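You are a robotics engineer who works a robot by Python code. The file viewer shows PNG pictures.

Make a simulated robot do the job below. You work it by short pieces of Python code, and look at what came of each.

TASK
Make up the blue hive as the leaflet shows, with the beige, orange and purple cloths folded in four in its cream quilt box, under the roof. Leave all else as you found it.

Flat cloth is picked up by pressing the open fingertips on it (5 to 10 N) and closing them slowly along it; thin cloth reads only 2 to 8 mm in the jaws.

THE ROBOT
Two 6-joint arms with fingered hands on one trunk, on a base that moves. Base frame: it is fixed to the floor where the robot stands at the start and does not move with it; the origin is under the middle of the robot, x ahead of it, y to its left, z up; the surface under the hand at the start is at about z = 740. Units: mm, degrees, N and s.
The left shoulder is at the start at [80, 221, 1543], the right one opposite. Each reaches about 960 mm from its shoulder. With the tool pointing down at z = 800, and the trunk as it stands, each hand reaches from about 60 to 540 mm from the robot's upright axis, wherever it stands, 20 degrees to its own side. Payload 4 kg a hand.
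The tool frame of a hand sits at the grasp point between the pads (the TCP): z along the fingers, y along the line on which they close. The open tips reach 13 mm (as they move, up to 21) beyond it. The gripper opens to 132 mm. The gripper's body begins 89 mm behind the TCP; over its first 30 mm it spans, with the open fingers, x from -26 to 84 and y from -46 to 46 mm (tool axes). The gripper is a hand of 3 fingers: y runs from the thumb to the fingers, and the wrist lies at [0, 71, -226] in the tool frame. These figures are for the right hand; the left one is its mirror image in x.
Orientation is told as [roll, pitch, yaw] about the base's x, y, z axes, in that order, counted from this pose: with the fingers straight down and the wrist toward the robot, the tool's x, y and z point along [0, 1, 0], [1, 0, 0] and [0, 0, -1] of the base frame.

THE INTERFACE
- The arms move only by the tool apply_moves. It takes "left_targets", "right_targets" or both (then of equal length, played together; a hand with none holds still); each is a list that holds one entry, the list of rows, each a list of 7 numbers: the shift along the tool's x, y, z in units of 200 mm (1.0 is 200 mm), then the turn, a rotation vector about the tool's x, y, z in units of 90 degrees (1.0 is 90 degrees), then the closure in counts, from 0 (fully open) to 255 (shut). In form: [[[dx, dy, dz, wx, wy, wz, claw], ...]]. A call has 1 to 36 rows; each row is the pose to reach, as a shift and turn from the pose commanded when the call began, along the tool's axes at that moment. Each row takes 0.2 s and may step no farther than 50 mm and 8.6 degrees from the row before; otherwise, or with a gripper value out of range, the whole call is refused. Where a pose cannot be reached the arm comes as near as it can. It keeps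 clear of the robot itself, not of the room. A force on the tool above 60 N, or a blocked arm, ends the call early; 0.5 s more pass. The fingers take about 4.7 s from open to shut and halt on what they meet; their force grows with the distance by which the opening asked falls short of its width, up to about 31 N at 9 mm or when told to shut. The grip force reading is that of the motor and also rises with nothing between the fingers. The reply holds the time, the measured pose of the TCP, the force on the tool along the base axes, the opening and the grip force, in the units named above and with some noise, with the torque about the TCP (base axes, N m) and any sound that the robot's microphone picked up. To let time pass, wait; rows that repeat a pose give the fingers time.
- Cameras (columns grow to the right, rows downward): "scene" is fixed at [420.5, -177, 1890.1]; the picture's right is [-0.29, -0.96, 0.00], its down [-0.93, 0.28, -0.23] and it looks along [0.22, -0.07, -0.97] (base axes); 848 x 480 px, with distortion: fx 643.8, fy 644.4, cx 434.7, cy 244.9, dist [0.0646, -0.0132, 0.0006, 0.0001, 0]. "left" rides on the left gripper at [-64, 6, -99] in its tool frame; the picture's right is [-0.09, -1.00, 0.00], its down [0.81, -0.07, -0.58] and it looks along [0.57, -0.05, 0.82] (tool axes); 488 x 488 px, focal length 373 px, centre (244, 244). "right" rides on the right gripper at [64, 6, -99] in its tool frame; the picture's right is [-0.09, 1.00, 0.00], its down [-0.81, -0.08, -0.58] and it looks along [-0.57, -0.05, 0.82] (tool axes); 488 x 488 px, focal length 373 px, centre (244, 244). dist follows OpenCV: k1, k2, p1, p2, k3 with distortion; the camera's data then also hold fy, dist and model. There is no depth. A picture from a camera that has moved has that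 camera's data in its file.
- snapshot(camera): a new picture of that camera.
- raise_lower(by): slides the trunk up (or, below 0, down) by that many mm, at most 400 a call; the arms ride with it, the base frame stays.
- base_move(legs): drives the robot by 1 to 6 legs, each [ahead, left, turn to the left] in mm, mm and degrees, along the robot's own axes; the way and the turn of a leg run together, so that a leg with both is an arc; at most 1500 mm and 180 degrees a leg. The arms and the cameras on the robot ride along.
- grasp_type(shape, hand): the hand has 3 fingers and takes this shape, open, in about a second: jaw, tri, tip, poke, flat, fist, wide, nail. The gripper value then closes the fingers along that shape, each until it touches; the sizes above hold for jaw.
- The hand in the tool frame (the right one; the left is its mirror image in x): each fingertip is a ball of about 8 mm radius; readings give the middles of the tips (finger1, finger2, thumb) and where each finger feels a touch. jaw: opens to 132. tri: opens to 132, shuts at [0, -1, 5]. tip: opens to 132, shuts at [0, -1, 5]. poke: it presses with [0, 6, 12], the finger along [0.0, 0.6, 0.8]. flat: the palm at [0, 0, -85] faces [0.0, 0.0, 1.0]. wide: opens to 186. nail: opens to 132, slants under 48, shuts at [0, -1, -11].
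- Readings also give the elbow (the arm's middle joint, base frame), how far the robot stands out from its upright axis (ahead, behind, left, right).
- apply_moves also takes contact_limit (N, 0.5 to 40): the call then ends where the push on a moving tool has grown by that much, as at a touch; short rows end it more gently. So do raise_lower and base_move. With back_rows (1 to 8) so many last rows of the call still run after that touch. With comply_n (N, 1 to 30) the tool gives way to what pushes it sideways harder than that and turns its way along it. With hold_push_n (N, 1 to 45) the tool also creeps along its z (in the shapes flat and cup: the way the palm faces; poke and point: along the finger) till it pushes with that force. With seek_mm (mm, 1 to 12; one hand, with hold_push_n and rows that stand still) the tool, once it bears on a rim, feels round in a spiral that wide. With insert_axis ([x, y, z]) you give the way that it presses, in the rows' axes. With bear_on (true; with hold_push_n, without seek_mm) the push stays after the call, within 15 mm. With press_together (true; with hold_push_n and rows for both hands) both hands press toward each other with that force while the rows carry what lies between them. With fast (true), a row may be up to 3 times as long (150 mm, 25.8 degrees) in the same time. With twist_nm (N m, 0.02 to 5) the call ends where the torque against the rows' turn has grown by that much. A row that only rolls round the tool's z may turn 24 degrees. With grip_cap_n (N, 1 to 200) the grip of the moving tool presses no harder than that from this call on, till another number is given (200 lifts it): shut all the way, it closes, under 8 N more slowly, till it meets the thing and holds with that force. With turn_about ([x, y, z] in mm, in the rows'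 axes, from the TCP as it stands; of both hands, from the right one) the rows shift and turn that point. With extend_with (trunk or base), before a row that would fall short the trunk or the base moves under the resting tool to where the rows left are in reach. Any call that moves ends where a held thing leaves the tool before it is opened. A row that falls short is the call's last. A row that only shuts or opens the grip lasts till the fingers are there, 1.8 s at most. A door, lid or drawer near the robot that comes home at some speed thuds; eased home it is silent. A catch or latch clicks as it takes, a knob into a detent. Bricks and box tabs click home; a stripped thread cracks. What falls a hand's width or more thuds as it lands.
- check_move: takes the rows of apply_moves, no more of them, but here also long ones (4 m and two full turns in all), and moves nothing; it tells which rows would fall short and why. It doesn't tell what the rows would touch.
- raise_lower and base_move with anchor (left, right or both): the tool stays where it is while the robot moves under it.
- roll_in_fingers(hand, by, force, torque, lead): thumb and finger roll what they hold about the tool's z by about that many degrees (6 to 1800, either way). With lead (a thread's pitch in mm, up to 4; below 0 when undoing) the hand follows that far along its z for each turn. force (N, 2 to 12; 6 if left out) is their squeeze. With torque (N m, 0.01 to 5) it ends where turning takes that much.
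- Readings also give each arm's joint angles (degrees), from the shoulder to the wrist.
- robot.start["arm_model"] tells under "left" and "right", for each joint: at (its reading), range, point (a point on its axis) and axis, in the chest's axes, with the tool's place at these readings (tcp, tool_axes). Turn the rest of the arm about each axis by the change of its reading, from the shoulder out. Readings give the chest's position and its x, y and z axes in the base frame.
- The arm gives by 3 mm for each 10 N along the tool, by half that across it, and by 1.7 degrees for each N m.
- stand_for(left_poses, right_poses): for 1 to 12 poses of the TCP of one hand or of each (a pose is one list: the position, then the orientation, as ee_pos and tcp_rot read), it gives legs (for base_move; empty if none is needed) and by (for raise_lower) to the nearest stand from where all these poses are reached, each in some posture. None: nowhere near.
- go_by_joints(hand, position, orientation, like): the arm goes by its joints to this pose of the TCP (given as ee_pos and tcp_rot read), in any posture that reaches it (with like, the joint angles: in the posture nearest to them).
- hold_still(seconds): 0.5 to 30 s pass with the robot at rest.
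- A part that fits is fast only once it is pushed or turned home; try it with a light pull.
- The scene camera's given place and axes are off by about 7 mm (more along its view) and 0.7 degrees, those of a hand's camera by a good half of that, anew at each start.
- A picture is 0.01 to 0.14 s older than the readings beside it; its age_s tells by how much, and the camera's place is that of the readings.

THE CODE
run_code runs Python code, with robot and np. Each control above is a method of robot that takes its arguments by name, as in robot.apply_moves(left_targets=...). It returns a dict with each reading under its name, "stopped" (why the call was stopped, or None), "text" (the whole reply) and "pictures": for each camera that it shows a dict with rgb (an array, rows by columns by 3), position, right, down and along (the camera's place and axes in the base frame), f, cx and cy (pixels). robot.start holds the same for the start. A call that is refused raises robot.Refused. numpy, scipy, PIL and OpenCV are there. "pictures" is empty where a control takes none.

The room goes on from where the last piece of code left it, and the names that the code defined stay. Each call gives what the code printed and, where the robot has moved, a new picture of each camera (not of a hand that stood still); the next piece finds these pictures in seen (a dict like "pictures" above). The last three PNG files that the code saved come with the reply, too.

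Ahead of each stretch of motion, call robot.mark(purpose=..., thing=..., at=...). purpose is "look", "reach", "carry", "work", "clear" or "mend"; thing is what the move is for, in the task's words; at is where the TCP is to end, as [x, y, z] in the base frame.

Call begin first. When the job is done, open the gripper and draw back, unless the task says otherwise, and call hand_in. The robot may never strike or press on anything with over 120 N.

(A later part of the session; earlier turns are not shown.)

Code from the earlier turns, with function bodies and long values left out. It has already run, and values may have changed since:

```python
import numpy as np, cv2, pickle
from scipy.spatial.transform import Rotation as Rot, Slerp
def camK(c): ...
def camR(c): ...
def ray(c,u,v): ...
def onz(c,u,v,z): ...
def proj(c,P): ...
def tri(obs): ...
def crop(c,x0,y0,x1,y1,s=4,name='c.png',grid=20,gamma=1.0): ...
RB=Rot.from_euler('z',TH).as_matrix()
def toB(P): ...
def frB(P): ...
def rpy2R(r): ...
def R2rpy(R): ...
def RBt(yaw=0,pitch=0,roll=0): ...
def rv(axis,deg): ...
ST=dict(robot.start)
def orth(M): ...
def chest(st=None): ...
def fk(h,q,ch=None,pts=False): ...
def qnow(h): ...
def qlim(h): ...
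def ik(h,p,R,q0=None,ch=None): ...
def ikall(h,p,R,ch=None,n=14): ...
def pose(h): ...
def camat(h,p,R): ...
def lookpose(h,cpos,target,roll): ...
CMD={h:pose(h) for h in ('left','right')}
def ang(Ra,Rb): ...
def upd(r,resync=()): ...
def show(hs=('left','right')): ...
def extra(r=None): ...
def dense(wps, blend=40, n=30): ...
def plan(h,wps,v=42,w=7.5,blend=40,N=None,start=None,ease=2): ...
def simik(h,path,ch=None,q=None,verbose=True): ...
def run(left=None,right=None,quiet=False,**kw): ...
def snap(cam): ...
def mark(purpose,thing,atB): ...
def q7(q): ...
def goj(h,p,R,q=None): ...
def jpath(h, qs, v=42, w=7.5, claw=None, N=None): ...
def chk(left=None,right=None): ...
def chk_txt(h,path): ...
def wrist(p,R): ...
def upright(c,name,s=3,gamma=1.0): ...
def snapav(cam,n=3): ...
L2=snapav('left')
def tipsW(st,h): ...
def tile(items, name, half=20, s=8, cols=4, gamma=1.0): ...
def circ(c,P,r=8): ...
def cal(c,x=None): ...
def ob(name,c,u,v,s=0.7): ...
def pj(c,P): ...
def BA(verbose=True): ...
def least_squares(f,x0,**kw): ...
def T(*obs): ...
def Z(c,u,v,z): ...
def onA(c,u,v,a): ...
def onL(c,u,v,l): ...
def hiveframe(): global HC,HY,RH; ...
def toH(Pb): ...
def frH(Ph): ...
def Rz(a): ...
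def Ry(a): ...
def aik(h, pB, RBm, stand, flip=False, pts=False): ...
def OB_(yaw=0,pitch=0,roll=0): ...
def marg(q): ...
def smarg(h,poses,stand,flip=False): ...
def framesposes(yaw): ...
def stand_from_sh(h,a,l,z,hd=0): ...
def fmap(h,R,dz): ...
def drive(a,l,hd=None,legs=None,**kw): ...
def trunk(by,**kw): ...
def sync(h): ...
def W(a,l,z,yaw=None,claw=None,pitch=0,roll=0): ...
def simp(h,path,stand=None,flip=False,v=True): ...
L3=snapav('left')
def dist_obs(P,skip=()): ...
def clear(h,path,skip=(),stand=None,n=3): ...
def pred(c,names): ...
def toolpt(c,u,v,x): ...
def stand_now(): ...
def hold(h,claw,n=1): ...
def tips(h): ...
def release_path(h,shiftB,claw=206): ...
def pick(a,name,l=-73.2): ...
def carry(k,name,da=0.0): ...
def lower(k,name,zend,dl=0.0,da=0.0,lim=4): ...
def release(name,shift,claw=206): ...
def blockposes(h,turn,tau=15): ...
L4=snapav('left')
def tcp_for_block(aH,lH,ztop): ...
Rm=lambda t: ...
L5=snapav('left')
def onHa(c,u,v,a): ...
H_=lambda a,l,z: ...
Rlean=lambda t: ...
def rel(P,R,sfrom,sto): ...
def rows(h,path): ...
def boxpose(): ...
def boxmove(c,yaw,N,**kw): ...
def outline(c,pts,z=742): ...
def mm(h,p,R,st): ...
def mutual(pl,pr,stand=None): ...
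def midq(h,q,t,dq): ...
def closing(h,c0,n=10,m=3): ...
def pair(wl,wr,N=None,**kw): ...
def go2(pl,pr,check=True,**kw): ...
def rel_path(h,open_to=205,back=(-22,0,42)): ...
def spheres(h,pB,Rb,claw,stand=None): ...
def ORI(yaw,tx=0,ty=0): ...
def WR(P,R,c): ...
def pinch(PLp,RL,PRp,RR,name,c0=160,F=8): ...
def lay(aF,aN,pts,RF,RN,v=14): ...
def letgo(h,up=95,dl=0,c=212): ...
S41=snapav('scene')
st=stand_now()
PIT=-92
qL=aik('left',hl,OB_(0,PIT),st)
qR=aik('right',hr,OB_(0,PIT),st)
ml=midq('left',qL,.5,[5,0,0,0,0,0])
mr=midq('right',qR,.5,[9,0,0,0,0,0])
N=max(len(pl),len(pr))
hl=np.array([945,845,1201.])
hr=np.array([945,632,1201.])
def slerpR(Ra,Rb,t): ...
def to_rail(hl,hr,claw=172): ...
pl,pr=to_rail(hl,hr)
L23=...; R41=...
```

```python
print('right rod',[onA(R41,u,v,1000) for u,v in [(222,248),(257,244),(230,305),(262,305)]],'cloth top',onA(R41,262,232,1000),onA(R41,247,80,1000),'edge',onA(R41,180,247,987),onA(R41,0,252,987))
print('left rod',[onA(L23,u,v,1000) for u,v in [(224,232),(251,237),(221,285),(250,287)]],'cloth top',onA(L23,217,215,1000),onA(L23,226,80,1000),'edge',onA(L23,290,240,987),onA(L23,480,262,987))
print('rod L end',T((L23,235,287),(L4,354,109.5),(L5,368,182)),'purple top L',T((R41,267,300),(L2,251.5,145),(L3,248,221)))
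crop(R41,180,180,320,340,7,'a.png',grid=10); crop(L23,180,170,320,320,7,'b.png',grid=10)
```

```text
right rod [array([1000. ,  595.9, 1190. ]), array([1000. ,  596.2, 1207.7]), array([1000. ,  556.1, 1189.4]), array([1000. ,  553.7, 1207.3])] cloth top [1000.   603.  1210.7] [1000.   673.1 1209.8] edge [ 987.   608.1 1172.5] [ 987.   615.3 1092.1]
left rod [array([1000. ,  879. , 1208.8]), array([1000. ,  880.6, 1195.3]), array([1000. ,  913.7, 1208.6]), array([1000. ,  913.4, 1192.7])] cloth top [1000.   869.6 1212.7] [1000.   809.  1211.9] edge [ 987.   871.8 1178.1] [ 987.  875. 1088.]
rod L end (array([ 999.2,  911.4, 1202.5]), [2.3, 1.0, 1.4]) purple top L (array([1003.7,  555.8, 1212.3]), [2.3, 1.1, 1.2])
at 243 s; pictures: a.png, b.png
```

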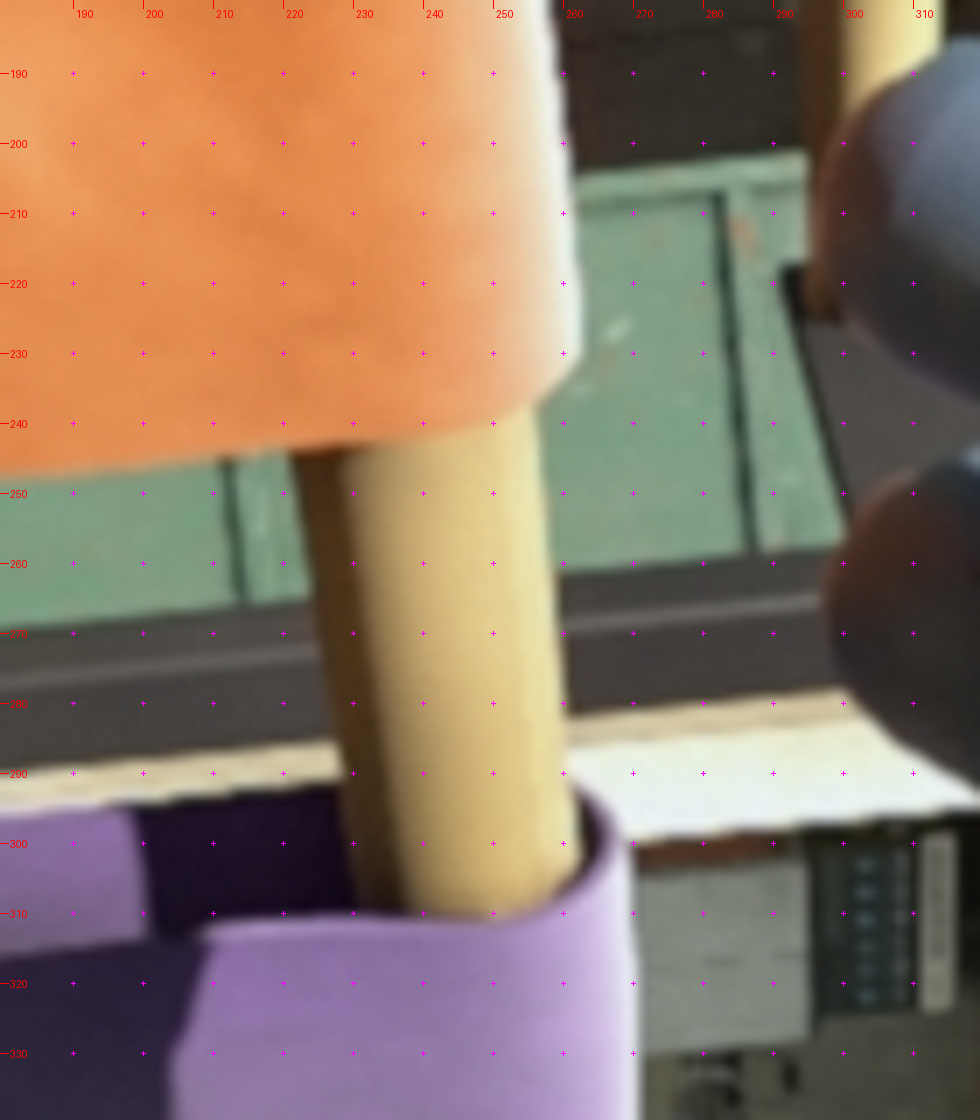

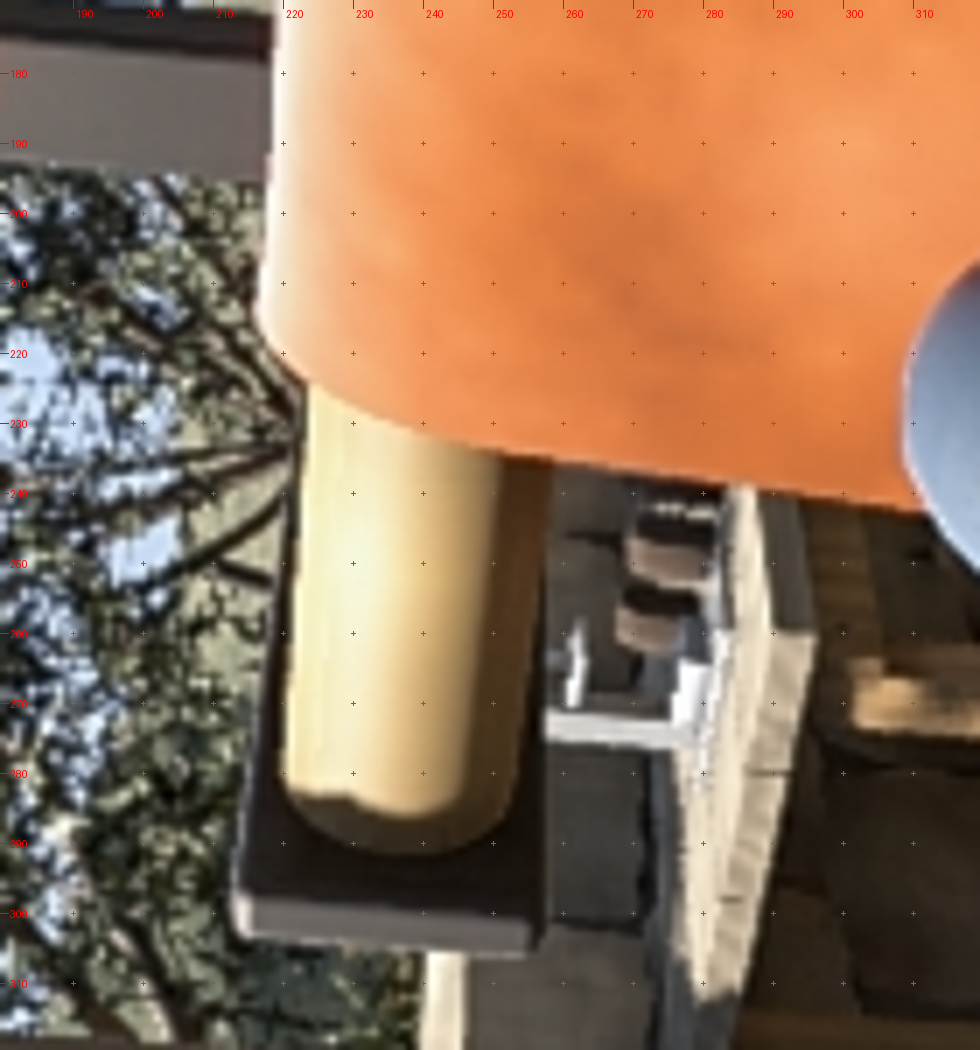

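```python
def rod_grip(lL,lR,zL,zR,name,aT=997.5):
    sync('left'); sync('right'); Rt=OB_(0,PIT)
    mark('reach',name,(aT,lR,zR))
    pl,pr=pair([WR([970,lL,zL],Rt,182),WR([aT,lL,zL],Rt,184)],[WR([970,lR,zR],Rt,182),WR([aT,lR,zR],Rt,184)],v=12,blend=10)
    run(left=pl,right=pr)
    mark('work',name,(960,lR,zR))
    r=run(left=hold('left',255,3),right=hold('right',255,3),grip_cap_n=9); tips('left'); tips('right')
rod_grip(845,632,1201.3,1199.8,'orange cloth')
L24=snapav('left'); R42=snapav('right')
```

```text
>> left joints allow a turn about the tool's z of: [170.0, -150.0]
  >> right joints allow a turn about the tool's z of: [150.0, -170.0]
left B [ 997.1  843.5 1202.4] rpyB [-171.7  -88.1  171.7] F_B [0.7 4.6 2.2] T_B [-0.01, 0.32, -0.67] w 35.5 gf 0.0 q [-14.5  20.9  91.7 -12.4 -61.9  14.9] err [-0.4 -1.5  1.1] 0.3
right B [ 997.6  630.3 1200.1] rpyB [-177.3  -88.1  177.2] F_B [-1.6  3.1  0.6] T_B [0.03, 0.11, -0.3] w 36.0 gf 0.0 q [-12.1  19.8  92.8 -11.5 -61.8  13.3] err [ 0.1 -1.7  0.3] 0.2
t 244.9 stopped None base [417.0, 646.1, -17.3] chest z 1507.9
  >> left_mean force: [1.75, 4.24, 2.65]
  >> left_touch: [[-10.7, 6.1, 6.3], -, [-0.1, -11.7, 5.4]]
  >> right_mean force: [-0.52, 3.0, 1.24]
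  >> right_touch: [[12.8, 7.2, 5.3], -, [-0.2, -9.6, 4.1]]
  >> left joints allow a turn about the tool's z of: [170.0, -150.0]
  >> right joints allow a turn about the tool's z of: [150.0, -170.0]
left B [ 997.1  843.4 1203. ] rpyB [-173.4  -88.   173.5] F_B [0.4 4.3 4.1] T_B [0.05, 0.25, -0.59] w 12.0 gf 8.9 q [-14.5  20.9  91.6 -12.4 -61.8  14.9] err [-0.4 -1.6  1.7] 0.2
right B [ 997.5  630.5 1200.5] rpyB [-177.6  -88.   177.5] F_B [-1.   2.6  2. ] T_B [0.04, 0.05, -0.26] w 11.0 gf 8.8 q [-12.1  19.9  92.7 -11.5 -61.7  13.3] err [ 0.  -1.5  0.7] 0.1
t 247.1 stopped None base [417.0, 646.1, -17.3] chest z 1508.0
left tips [[-12.3, 12.6, 5.9], [11.9, 12.9, 6.5], [0.1, -19.5, 5.0]] [[1002.6, 831.1, 1215.8], [1003.1, 855.3, 1216.1], [1002.8, 843.4, 1183.7]]
right tips [[11.8, 14.7, 6.8], [-11.9, 14.9, 5.8], [0.0, -19.3, 5.2]] [[1003.8, 642.3, 1215.4], [1002.8, 618.6, 1215.6], [1003.4, 630.5, 1181.4]]
at 247 s; pictures: scene, right, left
```

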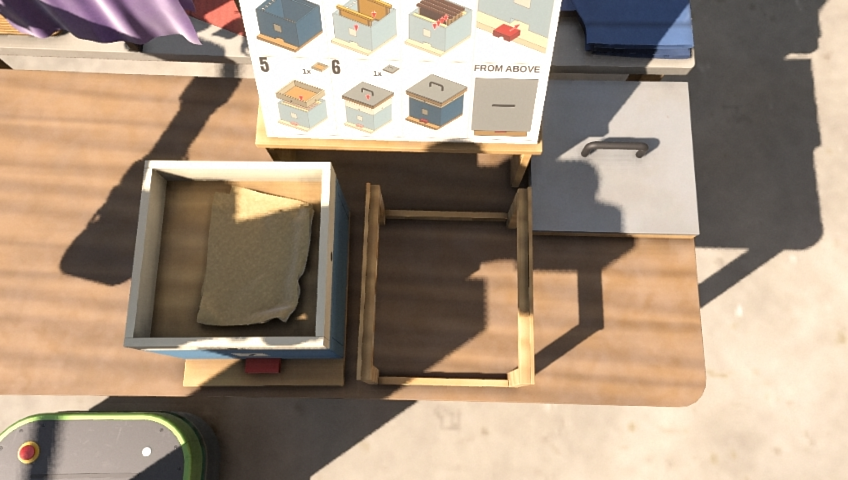

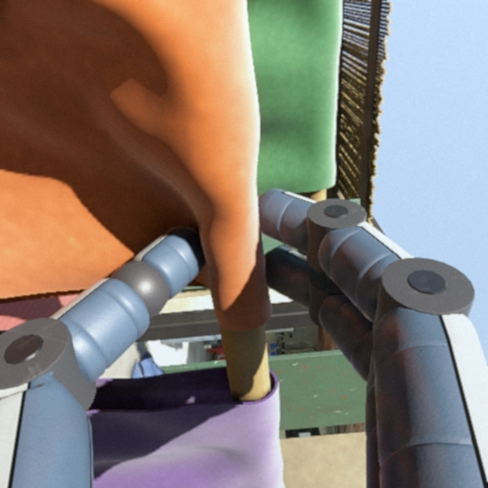

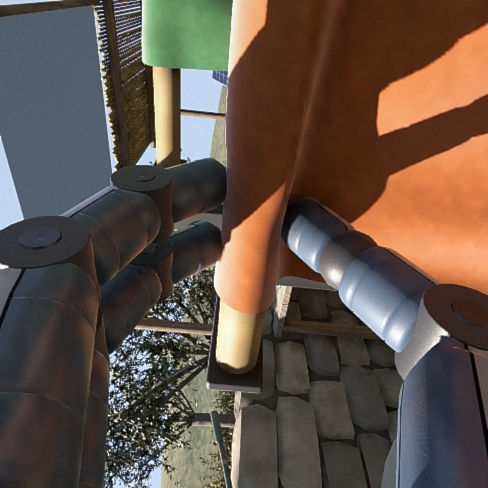

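```python
def slide_off(dist=24,step=2.0):
    a_end=toB(CMD['right'][0])[0]-dist
    for k in range(4):
        rem=toB(CMD['right'][0])[0]-a_end
        if rem<1: break
        n=max(2,int(round(rem/step)))
        pl=[(CMD['left'][0]+frB([-rem*t,0,0]),CMD['left'][1],255) for t in np.linspace(0,1,n+1)[1:]]
        pr=[(CMD['right'][0]+frB([-rem*t,0,0]),CMD['right'][1],255) for t in np.linspace(0,1,n+1)[1:]]
        r=run(left=pl,right=pr)
        if not r['stopped']: break
    tips('left'); tips('right')
slide_off()
L25=snapav('left'); R43=snapav('right')
```

```text
>> left joints allow a turn about the tool's z of: [180.0, -150.0]
  >> right joints allow a turn about the tool's z of: [150.0, -170.0]
left B [ 974.3  843.1 1202.6] rpyB [-171.5  -88.1  171.6] F_B [2.1 4.1 2.1] T_B [0.02, 0.31, -0.6] w 6.0 gf 9.4 q [-15.2  17.6  96.5 -12.8 -63.5  15.2] err [ 0.8 -1.9  1.3] 0.3
right B [ 973.7  630.7 1200. ] rpyB [-176.9  -88.1  176.8] F_B [-0.5  2.2  0.5] T_B [0.05, 0.13, -0.16] w 6.5 gf 9.2 q [-12.8  16.4  97.8 -11.9 -63.4  13.6] err [ 0.2 -1.3  0.2] 0.2
t 249.9 stopped None base [417.0, 646.0, -17.3] chest z 1507.9
left tips [[-11.9, 3.9, 3.2], [12.1, 4.8, 4.4], [0.2, -9.7, 2.5]] [[977.4, 831.3, 1206.7], [978.5, 855.3, 1207.5], [977.1, 843.3, 1193.0]]
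right tips [[12.0, 4.6, 3.2], [-12.1, 6.3, 4.6], [0.3, -9.1, 1.8]] [[976.8, 642.7, 1204.7], [978.1, 618.6, 1206.5], [975.8, 631.0, 1191.0]]
at 250 s; pictures: scene, right, left
```

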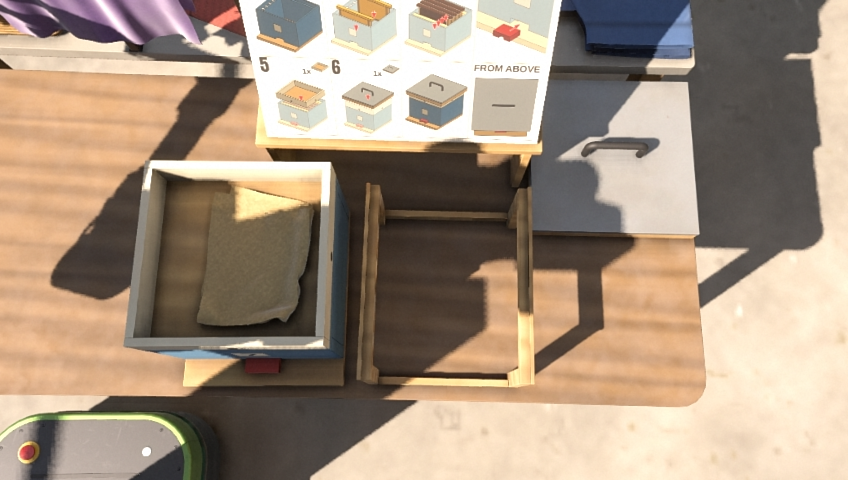

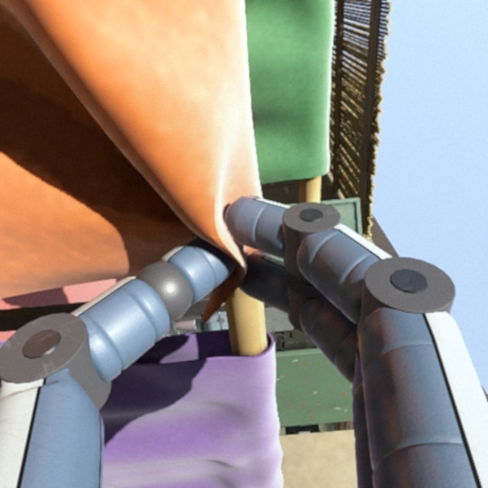

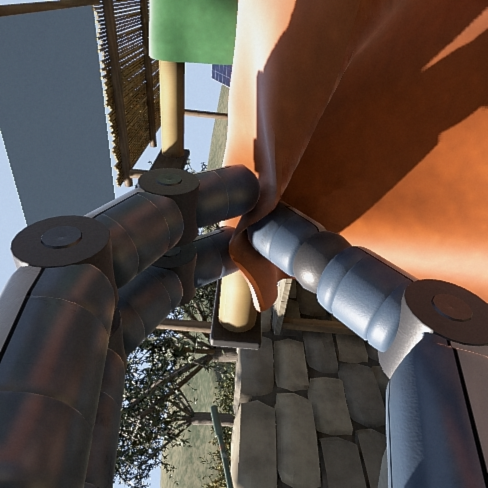

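```python
def off_rail(lc,name):
    sync('left'); sync('right')
    run(left=hold('left',255,2),right=hold('right',255,2),grip_cap_n=200,quiet=True); print(ST['left_width'],ST['right_width'],ST['left_grasp_force'])
    a=toB(CMD['left'][0]); b=toB(CMD['right'][0]); hw=(a[1]-b[1])/2; c0=(a[1]+b[1])/2
    mark('carry',name,(810,lc-hw,975))
    def wp(s): return [W(935,c0+s*hw,1222,0,255,-88),W(800,c0+s*(hw+1),1200,0,255,-80),W(795,(c0+lc)/2+s*(hw+2),1090,0,255,-64),W(810,lc+s*(hw+2),975,0,255,-52)]
    pl,pr=pair(wp(1),wp(-1),v=24,w=6,blend=50)
    return go2(pl,pr)
r=off_rail(725,'orange cloth')
L26=snapav('left'); R44=snapav('right'); S43=snapav('scene')
```

```text
5.0 5.5 31.3
left n 19 margin 21.9 jump 5.0 min [-21.3  -0.3  96.1 -12.9 -93.1  14.2] max [-15.2  17.7 124.7  -3.8 -64.8  18.2]
right n 19 margin 21.0 jump 5.0 min [-18.1  -1.6  98.1 -11.7 -92.9  12.7] max [-12.9  16.6 126.   -2.8 -64.6  15.1]
mutual 34 (0, 'cam', 'cam')
  >> left joints allow a turn about the tool's z of: [200.0, -140.0]
  >> right joints allow a turn about the tool's z of: [140.0, -190.0]
left B [809.9 834.5 974.5] rpyB [  0.1 -52.3  -0.2] F_B [0.1 1.9 1.3] T_B [-0.17, 0.14, -0.18] w 4.6 gf 30.8 q [-18.9   4.8  96.8  -3.9 -89.8  17.9] err [-0.1  1.3 -0.5] 0.3
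right B [810.1 615.3 974.4] rpyB [ -0.5 -52.    0.5] F_B [-0.3  2.1  1.1] T_B [-0.14, 0.14, -0.07] w 5.3 gf 30.5 q [-13.    2.9  99.2  -3.1 -90.4  13. ] err [ 0.1 -1.5 -0.6] 0.3
t 256.1 stopped None base [417.0, 646.1, -17.3] chest z 1507.9
at 257 s; pictures: scene, right, left
```

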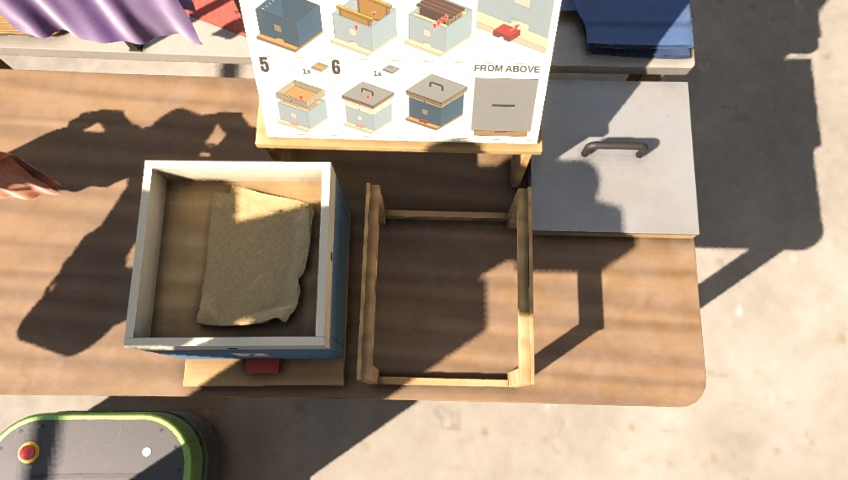

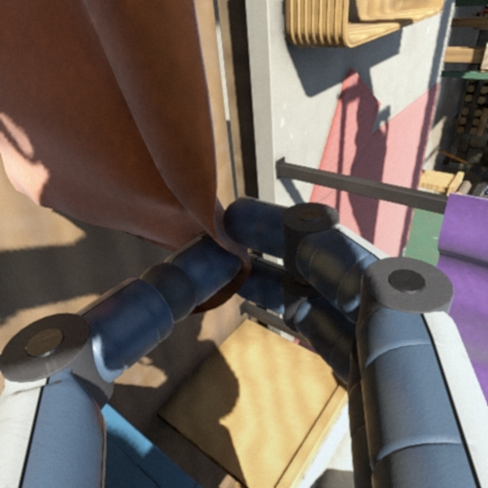

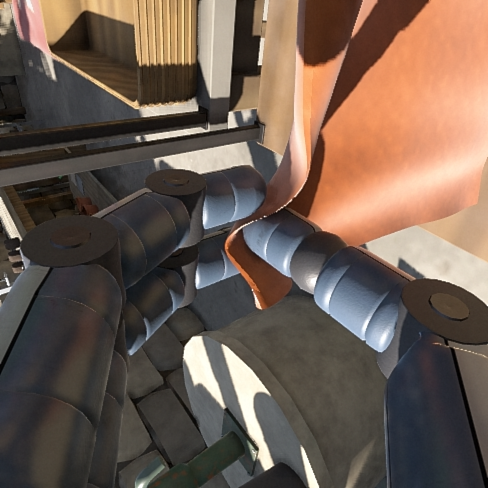

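```python
def laydown(name,aend=585,spread=1.0):
    sync('left'); sync('right'); a=toB(CMD['left'][0]); b=toB(CMD['right'][0]); hw=(a[1]-b[1])/2+spread; c0=(a[1]+b[1])/2
    def wp(s): return [W(808,c0+s*hw,932,0,255,-50),W(765,c0+s*hw,902,0,255,-48),W(aend,c0+s*hw,766,0,255,-33)]
    pl,pr=pair(wp(1),wp(-1),v=20,w=6,blend=20)
    mark('work',name,(aend,c0-hw,766))
    return go2(pl,pr)
r=laydown('orange cloth')
L27=snapav('left'); R45=snapav('right'); S44=snapav('scene')
```

```text
left n 18 margin 25.8 jump 3.0 min [-28.5 -12.   84.4  -3.8 -89.2  17.7] max [-18.4   5.6  95.2   3.4 -78.7  27.3]
right n 18 margin 25.3 jump 3.0 min [-20.6 -14.6  86.7  -2.9 -89.7  12.9] max [-12.7   3.7  97.5   2.6 -78.6  20.4]
mutual 41 (0, 'cam', 'cam')
  >> left joints allow a turn about the tool's z of: [210.0, -120.0]
  >> right joints allow a turn about the tool's z of: [130.0, -200.0]
left B [585.1 836.  766.1] rpyB [  0.1 -33.2   0.1] F_B [0.9 1.2 0.8] T_B [-0.17, 0.16, -0.07] w 4.6 gf 31.3 q [-28.9 -12.3  84.7   3.2 -78.5  27.8] err [0.1 0.4 0.1] 0.3
right B [585.4 615.  765.6] rpyB [  0.3 -33.1  -0.1] F_B [0.1 1.7 0.7] T_B [-0.16, 0.07, -0.03] w 5.3 gf 30.5 q [-20.6 -15.1  86.9   2.8 -78.2  20.2] err [ 0.4  0.7 -0.4] 0.3
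t 261.0 stopped None base [417.0, 646.1, -17.3] chest z 1507.9
at 261 s; pictures: scene, right, left
```

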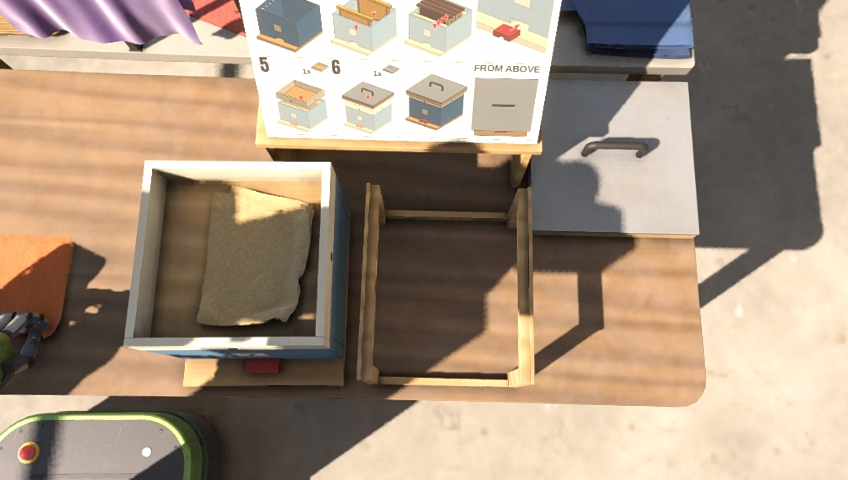

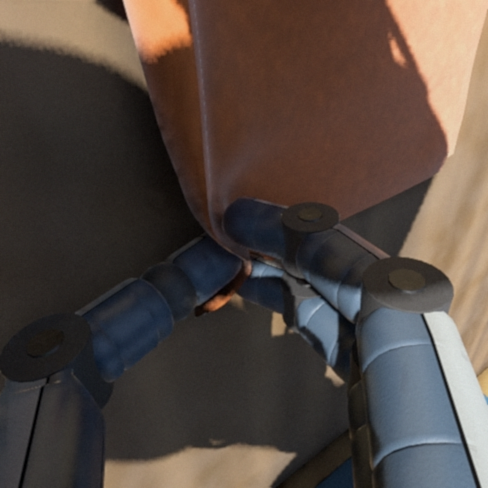

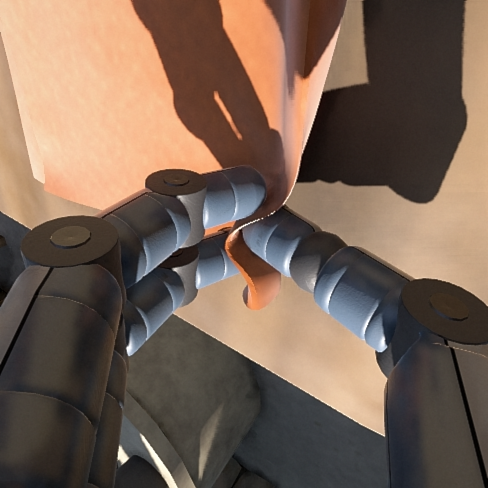

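```python
sync('left'); sync('right')
mark('clear','orange cloth',(563,615,808))
run(left=rel_path('left',200),right=rel_path('right',200))
L28=snapav('left'); R46=snapav('right'); S45=snapav('scene')
crop(L28,0,0,340,250,4,'a.png',gamma=1.6); crop(R46,120,0,488,260,4,'b.png',gamma=1.0)
```

```text
>> left joints allow a turn about the tool's z of: [220.0, -120.0]
  >> right joints allow a turn about the tool's z of: [130.0, -200.0]
left B [562.7 836.2 808.1] rpyB [  0.1 -33.1   0.1] F_B [0.6 1.4 0.7] T_B [-0.16, 0.13, -0.09] w 35.5 gf 0.1 q [-31.3 -17.4  96.4   3.4 -84.9  30.5] err [-0.4  0.2  0. ] 0.1
right B [563.1 615.1 808. ] rpyB [  0.3 -33.1  -0.1] F_B [0.5 1.2 0.4] T_B [-0.11, 0.13, 0.0] w 35.0 gf 0.0 q [-22.5 -20.4  98.5   2.9 -84.4  22.4] err [-0.3  0.1  0.4] 0.0
t 263.3 stopped None base [417.0, 646.1, -17.3] chest z 1507.9
at 263 s; pictures: scene, right, left, a.png, b.png
```

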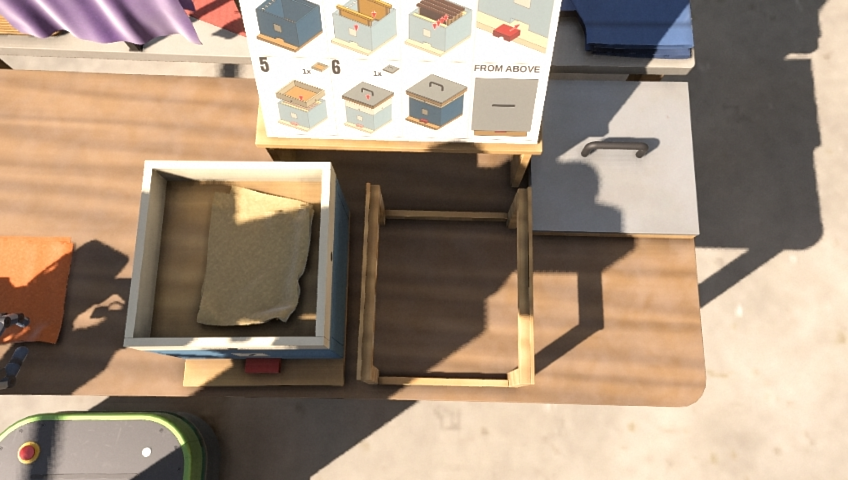

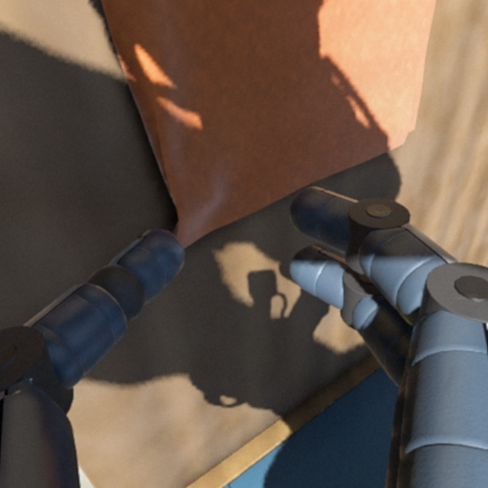

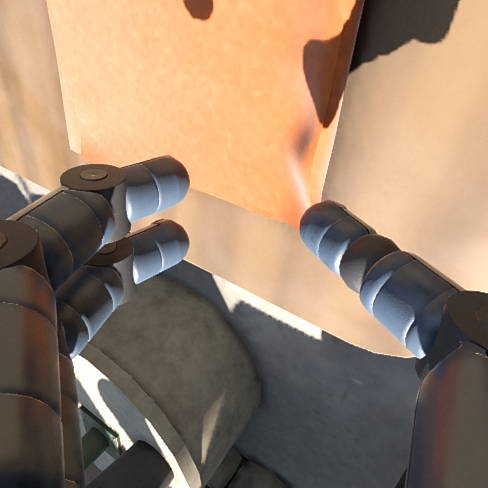

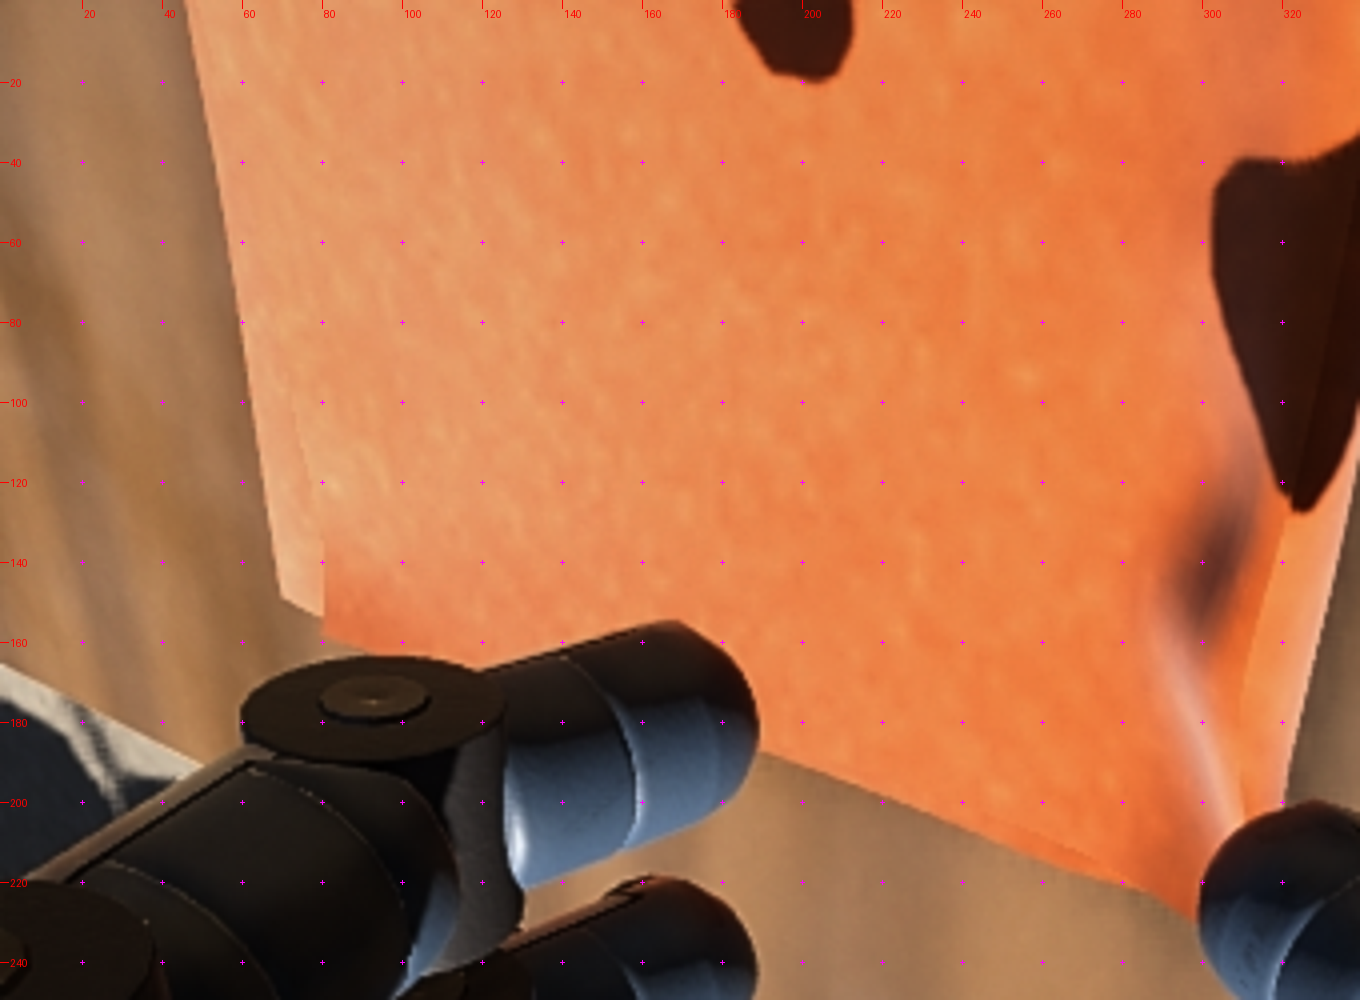

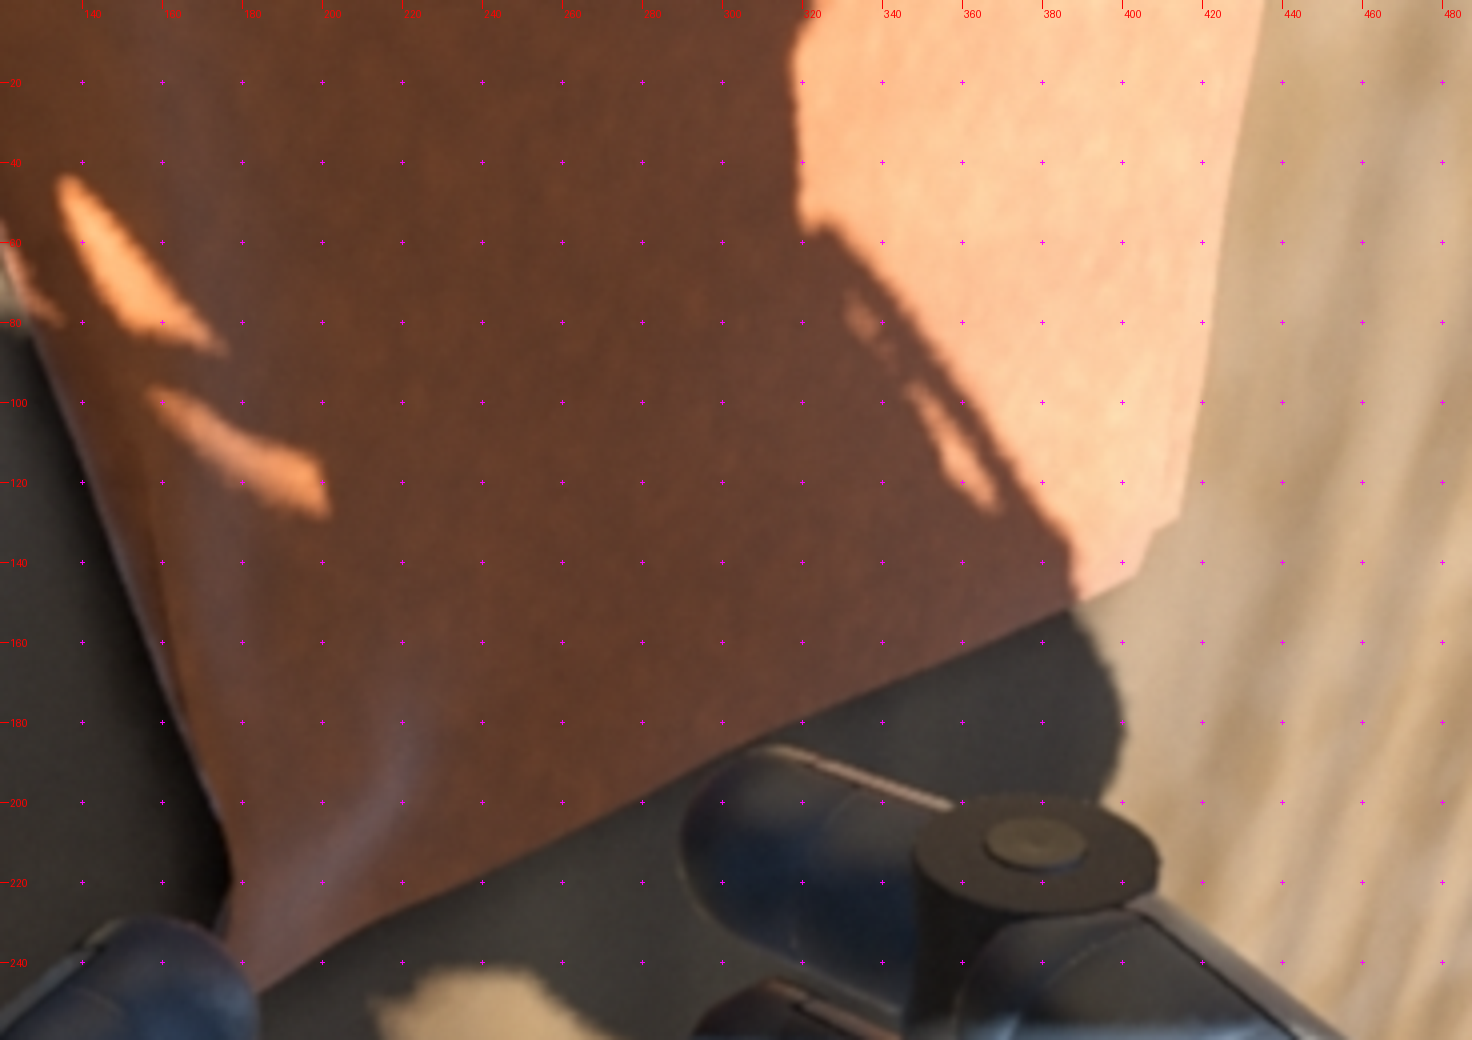

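```python
import inspect
print(stand_now())
for nm,c,pts in (('L28',L28,[(69,149),(80,157),(46,0),(190,187),(298,229),(320,198),(365,0)]),('R46',R46,[(414,129),(404,143),(435,0),(300,188),(184,248),(126,80)]),('S45',S45,[(73,238),(55,344)])):
    for p in pts:
        print(nm,p,np.round(Z(c,p[0],p[1],744),1))
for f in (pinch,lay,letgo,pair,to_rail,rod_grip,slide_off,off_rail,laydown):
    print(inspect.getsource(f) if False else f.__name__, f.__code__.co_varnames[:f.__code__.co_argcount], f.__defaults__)
```

```text
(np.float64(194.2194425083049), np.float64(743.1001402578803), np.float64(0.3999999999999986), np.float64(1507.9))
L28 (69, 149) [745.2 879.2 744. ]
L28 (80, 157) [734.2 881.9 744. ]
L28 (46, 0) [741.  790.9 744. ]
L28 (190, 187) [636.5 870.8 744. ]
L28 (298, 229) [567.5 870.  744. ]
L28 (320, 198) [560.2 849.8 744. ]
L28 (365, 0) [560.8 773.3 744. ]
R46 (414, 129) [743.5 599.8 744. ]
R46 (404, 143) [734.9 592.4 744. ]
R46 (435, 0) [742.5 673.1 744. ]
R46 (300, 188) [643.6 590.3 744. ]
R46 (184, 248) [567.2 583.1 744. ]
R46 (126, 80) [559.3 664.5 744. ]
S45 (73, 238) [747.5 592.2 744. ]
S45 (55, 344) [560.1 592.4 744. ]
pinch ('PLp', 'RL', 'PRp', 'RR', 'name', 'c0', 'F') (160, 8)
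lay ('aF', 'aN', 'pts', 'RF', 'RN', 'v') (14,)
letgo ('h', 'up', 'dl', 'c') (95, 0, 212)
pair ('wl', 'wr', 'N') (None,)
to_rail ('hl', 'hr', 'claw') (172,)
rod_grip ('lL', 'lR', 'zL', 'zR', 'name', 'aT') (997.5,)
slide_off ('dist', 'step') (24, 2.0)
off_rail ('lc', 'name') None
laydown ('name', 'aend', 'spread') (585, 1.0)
at 263 s; pictures: none, as the robot has not moved
```

```python
from PIL import Image
Image.fromarray(np.hstack([L28['rgb'],R46['rgb']]).astype(np.uint8)).save('/tmp/a.png')
Image.fromarray(S45['rgb'].astype(np.uint8)).resize((1272,720)).save('/tmp/b.png')
import dis
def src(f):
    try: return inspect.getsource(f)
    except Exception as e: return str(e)
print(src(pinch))
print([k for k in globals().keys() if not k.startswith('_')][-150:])
```

```text
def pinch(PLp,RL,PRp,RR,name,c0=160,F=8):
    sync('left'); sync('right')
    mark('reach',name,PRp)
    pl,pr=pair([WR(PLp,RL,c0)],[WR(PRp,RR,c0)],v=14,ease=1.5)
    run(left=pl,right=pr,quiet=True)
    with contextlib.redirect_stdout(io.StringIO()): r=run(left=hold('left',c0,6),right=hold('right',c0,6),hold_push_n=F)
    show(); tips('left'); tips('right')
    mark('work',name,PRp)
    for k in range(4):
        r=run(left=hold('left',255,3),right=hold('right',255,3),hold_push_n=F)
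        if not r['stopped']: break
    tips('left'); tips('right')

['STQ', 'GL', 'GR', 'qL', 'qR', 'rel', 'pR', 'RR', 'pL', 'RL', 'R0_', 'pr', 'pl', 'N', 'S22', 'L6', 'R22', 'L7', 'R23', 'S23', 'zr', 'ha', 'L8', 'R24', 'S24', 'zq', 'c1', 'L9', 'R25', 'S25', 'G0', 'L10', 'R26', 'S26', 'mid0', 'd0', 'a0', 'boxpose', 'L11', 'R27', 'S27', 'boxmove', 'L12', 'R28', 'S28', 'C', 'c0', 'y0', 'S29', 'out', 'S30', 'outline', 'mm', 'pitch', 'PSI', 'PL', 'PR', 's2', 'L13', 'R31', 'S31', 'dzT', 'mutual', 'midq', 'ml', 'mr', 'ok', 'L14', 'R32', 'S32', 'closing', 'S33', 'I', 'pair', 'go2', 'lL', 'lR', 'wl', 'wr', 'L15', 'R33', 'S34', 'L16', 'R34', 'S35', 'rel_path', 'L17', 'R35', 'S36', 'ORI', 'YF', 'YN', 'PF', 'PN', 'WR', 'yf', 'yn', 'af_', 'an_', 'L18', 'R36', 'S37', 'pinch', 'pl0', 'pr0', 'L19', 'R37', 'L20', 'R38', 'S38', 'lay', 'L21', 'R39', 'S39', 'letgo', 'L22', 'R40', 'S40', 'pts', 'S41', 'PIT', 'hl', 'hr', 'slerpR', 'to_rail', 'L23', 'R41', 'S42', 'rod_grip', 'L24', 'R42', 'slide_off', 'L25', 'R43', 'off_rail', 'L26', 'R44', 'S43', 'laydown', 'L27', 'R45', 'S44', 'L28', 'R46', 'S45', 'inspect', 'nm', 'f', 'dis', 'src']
at 263 s; pictures: a.png, b.png
```

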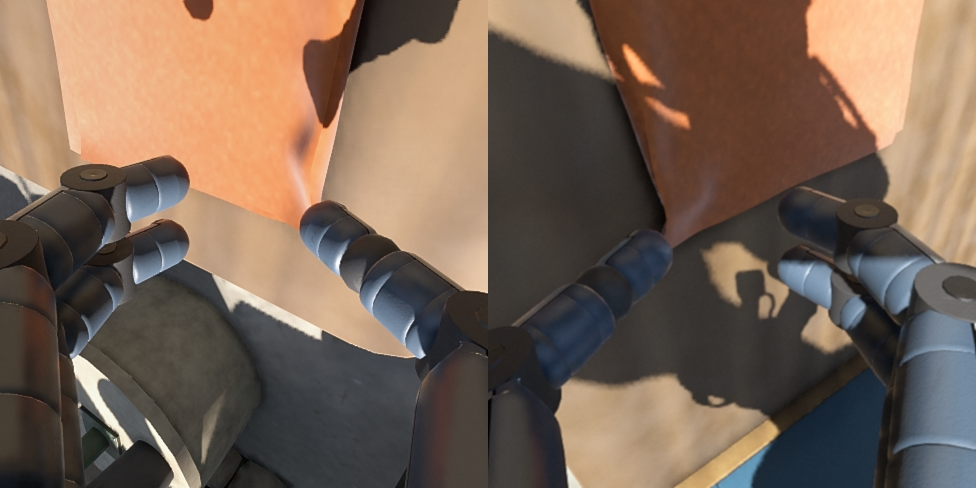

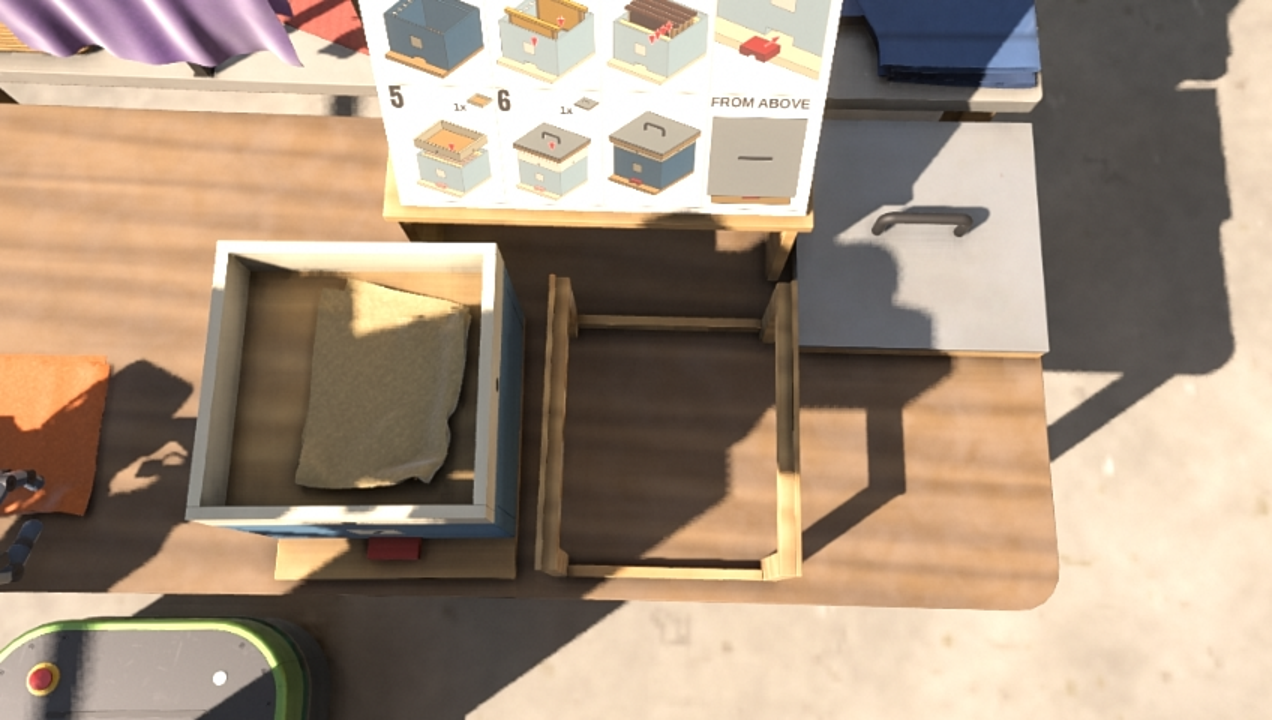

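```python
mid=731.5
PF=np.array([716,733.,759]); PN=np.array([587,731.,759])
wl=[WR([650,815,815],OB_(42,-16),170),WR(PF+[0,0,38],ORI(80,-1.2),160)]
wr=[WR([560,615,815],OB_(-58,-14),175),WR([570,mid-80,805],ORI(-114,-1.2),165),WR(PN+[0,0,38],ORI(-118,-1.2),160)]
pl,pr=pair(wl,wr,w=8.2,blend=60)
print(len(pl)); m=mutual(pl,pr); clear('left',pl); clear('right',pr)
if m>12:
    mark('reach','orange cloth',PN+[0,0,38]); go2(pl,pr)
    L29=snapav('left'); R47=snapav('right'); S46=snapav('scene')
```

```text
18
mutual 23 (17, 'palm', 'cam')
left clear [(('bench', 'tip'), 39, 0), (('bench', 'fing'), 46, 0), (('bench', 'palm'), 119, 0)]
right clear [(('bench', 'tip'), 39, 0), (('bench', 'fing'), 46, 0), (('bench', 'palm'), 118, 0)]
left n 18 margin 22.2 jump 4.0 min [-30.4 -16.2  50.4   3.9 -92.8  30.9] max [-20.7  20.7  95.5  41.3 -69.   85.7]
right n 18 margin 24.2 jump 11.0 min [-28.2 -19.3  86.    3.6 -90.8  23.9] max [-13.5  -7.8  97.9  35.  -47.8 133.3]
mutual 23 (17, 'palm', 'cam')
  >> left joints allow a turn about the tool's z of: [50.0, -60.0]
  >> right joints allow a turn about the tool's z of: [20.0, -110.0]
left B [715.5 732.9 796.1] rpyB [ 0.2 -1.2 79.9] F_B [ 0.4 -0.3 -0.2] T_B [0.05, 0.06, 0.01] w 47.3 gf 0.1 q [-21.   19.8  51.9  41.2 -69.4  86.2] err [-0.5 -0.1 -0.9] 0.2
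right B [586.4 731.2 797.2] rpyB [  -0.    -1.5 -117.9] F_B [-0.1  0.1 -0.3] T_B [-0.0, -0.05, 0.0] w 47.0 gf 0.1 q [-28.8  -8.6  86.9  27.1 -47.8 134.2] err [-0.6  0.2  0.2] 0.3
t 267.6 stopped None base [416.9, 646.1, -17.3] chest z 1507.9
at 268 s; pictures: scene, right, left
```

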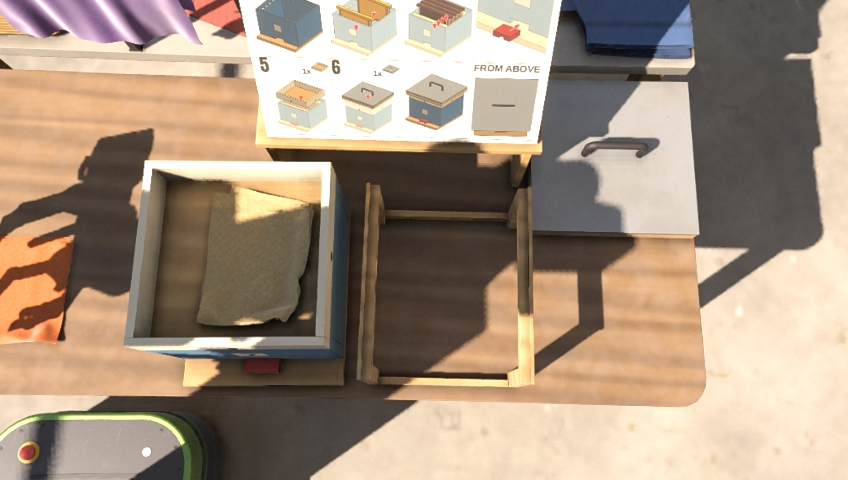

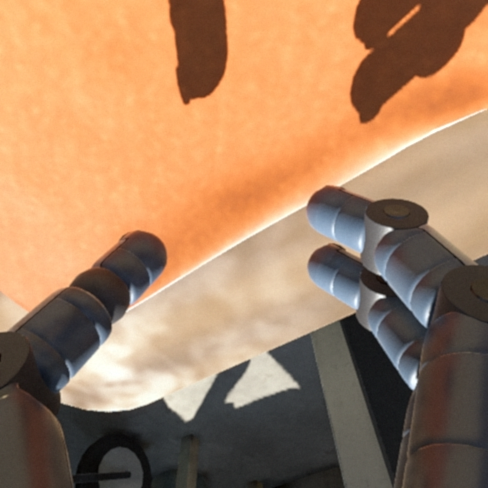

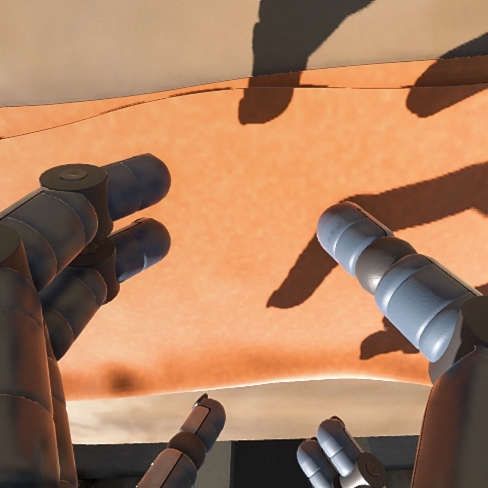

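```python
for p in [(0,137),(100,113),(200,92),(250,87),(330,87),(400,87),(488,83),(0,107),(250,78),(488,56),(100,400),(200,391),(330,378),(420,383)]:
    print('L',p,np.round(Z(L29,p[0],p[1],744),1))
for p in [(140,297),(240,243),(330,190),(420,135),(488,108)]:
    print('R',p,np.round(Z(R47,p[0],p[1],744),1))
```

```text
L (0, 137) [734.9 833.7 744. ]
L (100, 113) [741.2 788.8 744. ]
L (200, 92) [745.9 747.6 744. ]
L (250, 87) [746.1 728.1 744. ]
L (330, 87) [743.7 697.7 744. ]
L (400, 87) [741.5 671.2 744. ]
L (488, 83) [740.3 638.5 744. ]
L (0, 107) [746.7 828.  744. ]
L (250, 78) [749.3 727.9 744. ]
L (488, 56) [749.8 641.2 744. ]
L (100, 400) [545.6 850.  744. ]
L (200, 391) [552.  777.2 744. ]
L (330, 378) [561.2 689.1 744. ]
L (420, 383) [552.1 629.5 744. ]
R (140, 297) [560.2 812.9 744. ]
R (240, 243) [559.7 748.  744. ]
R (330, 190) [561.4 698.  744. ]
R (420, 135) [563.6 655.5 744. ]
R (488, 108) [559.2 628.8 744. ]
at 268 s; pictures: none, as the robot has not moved
```

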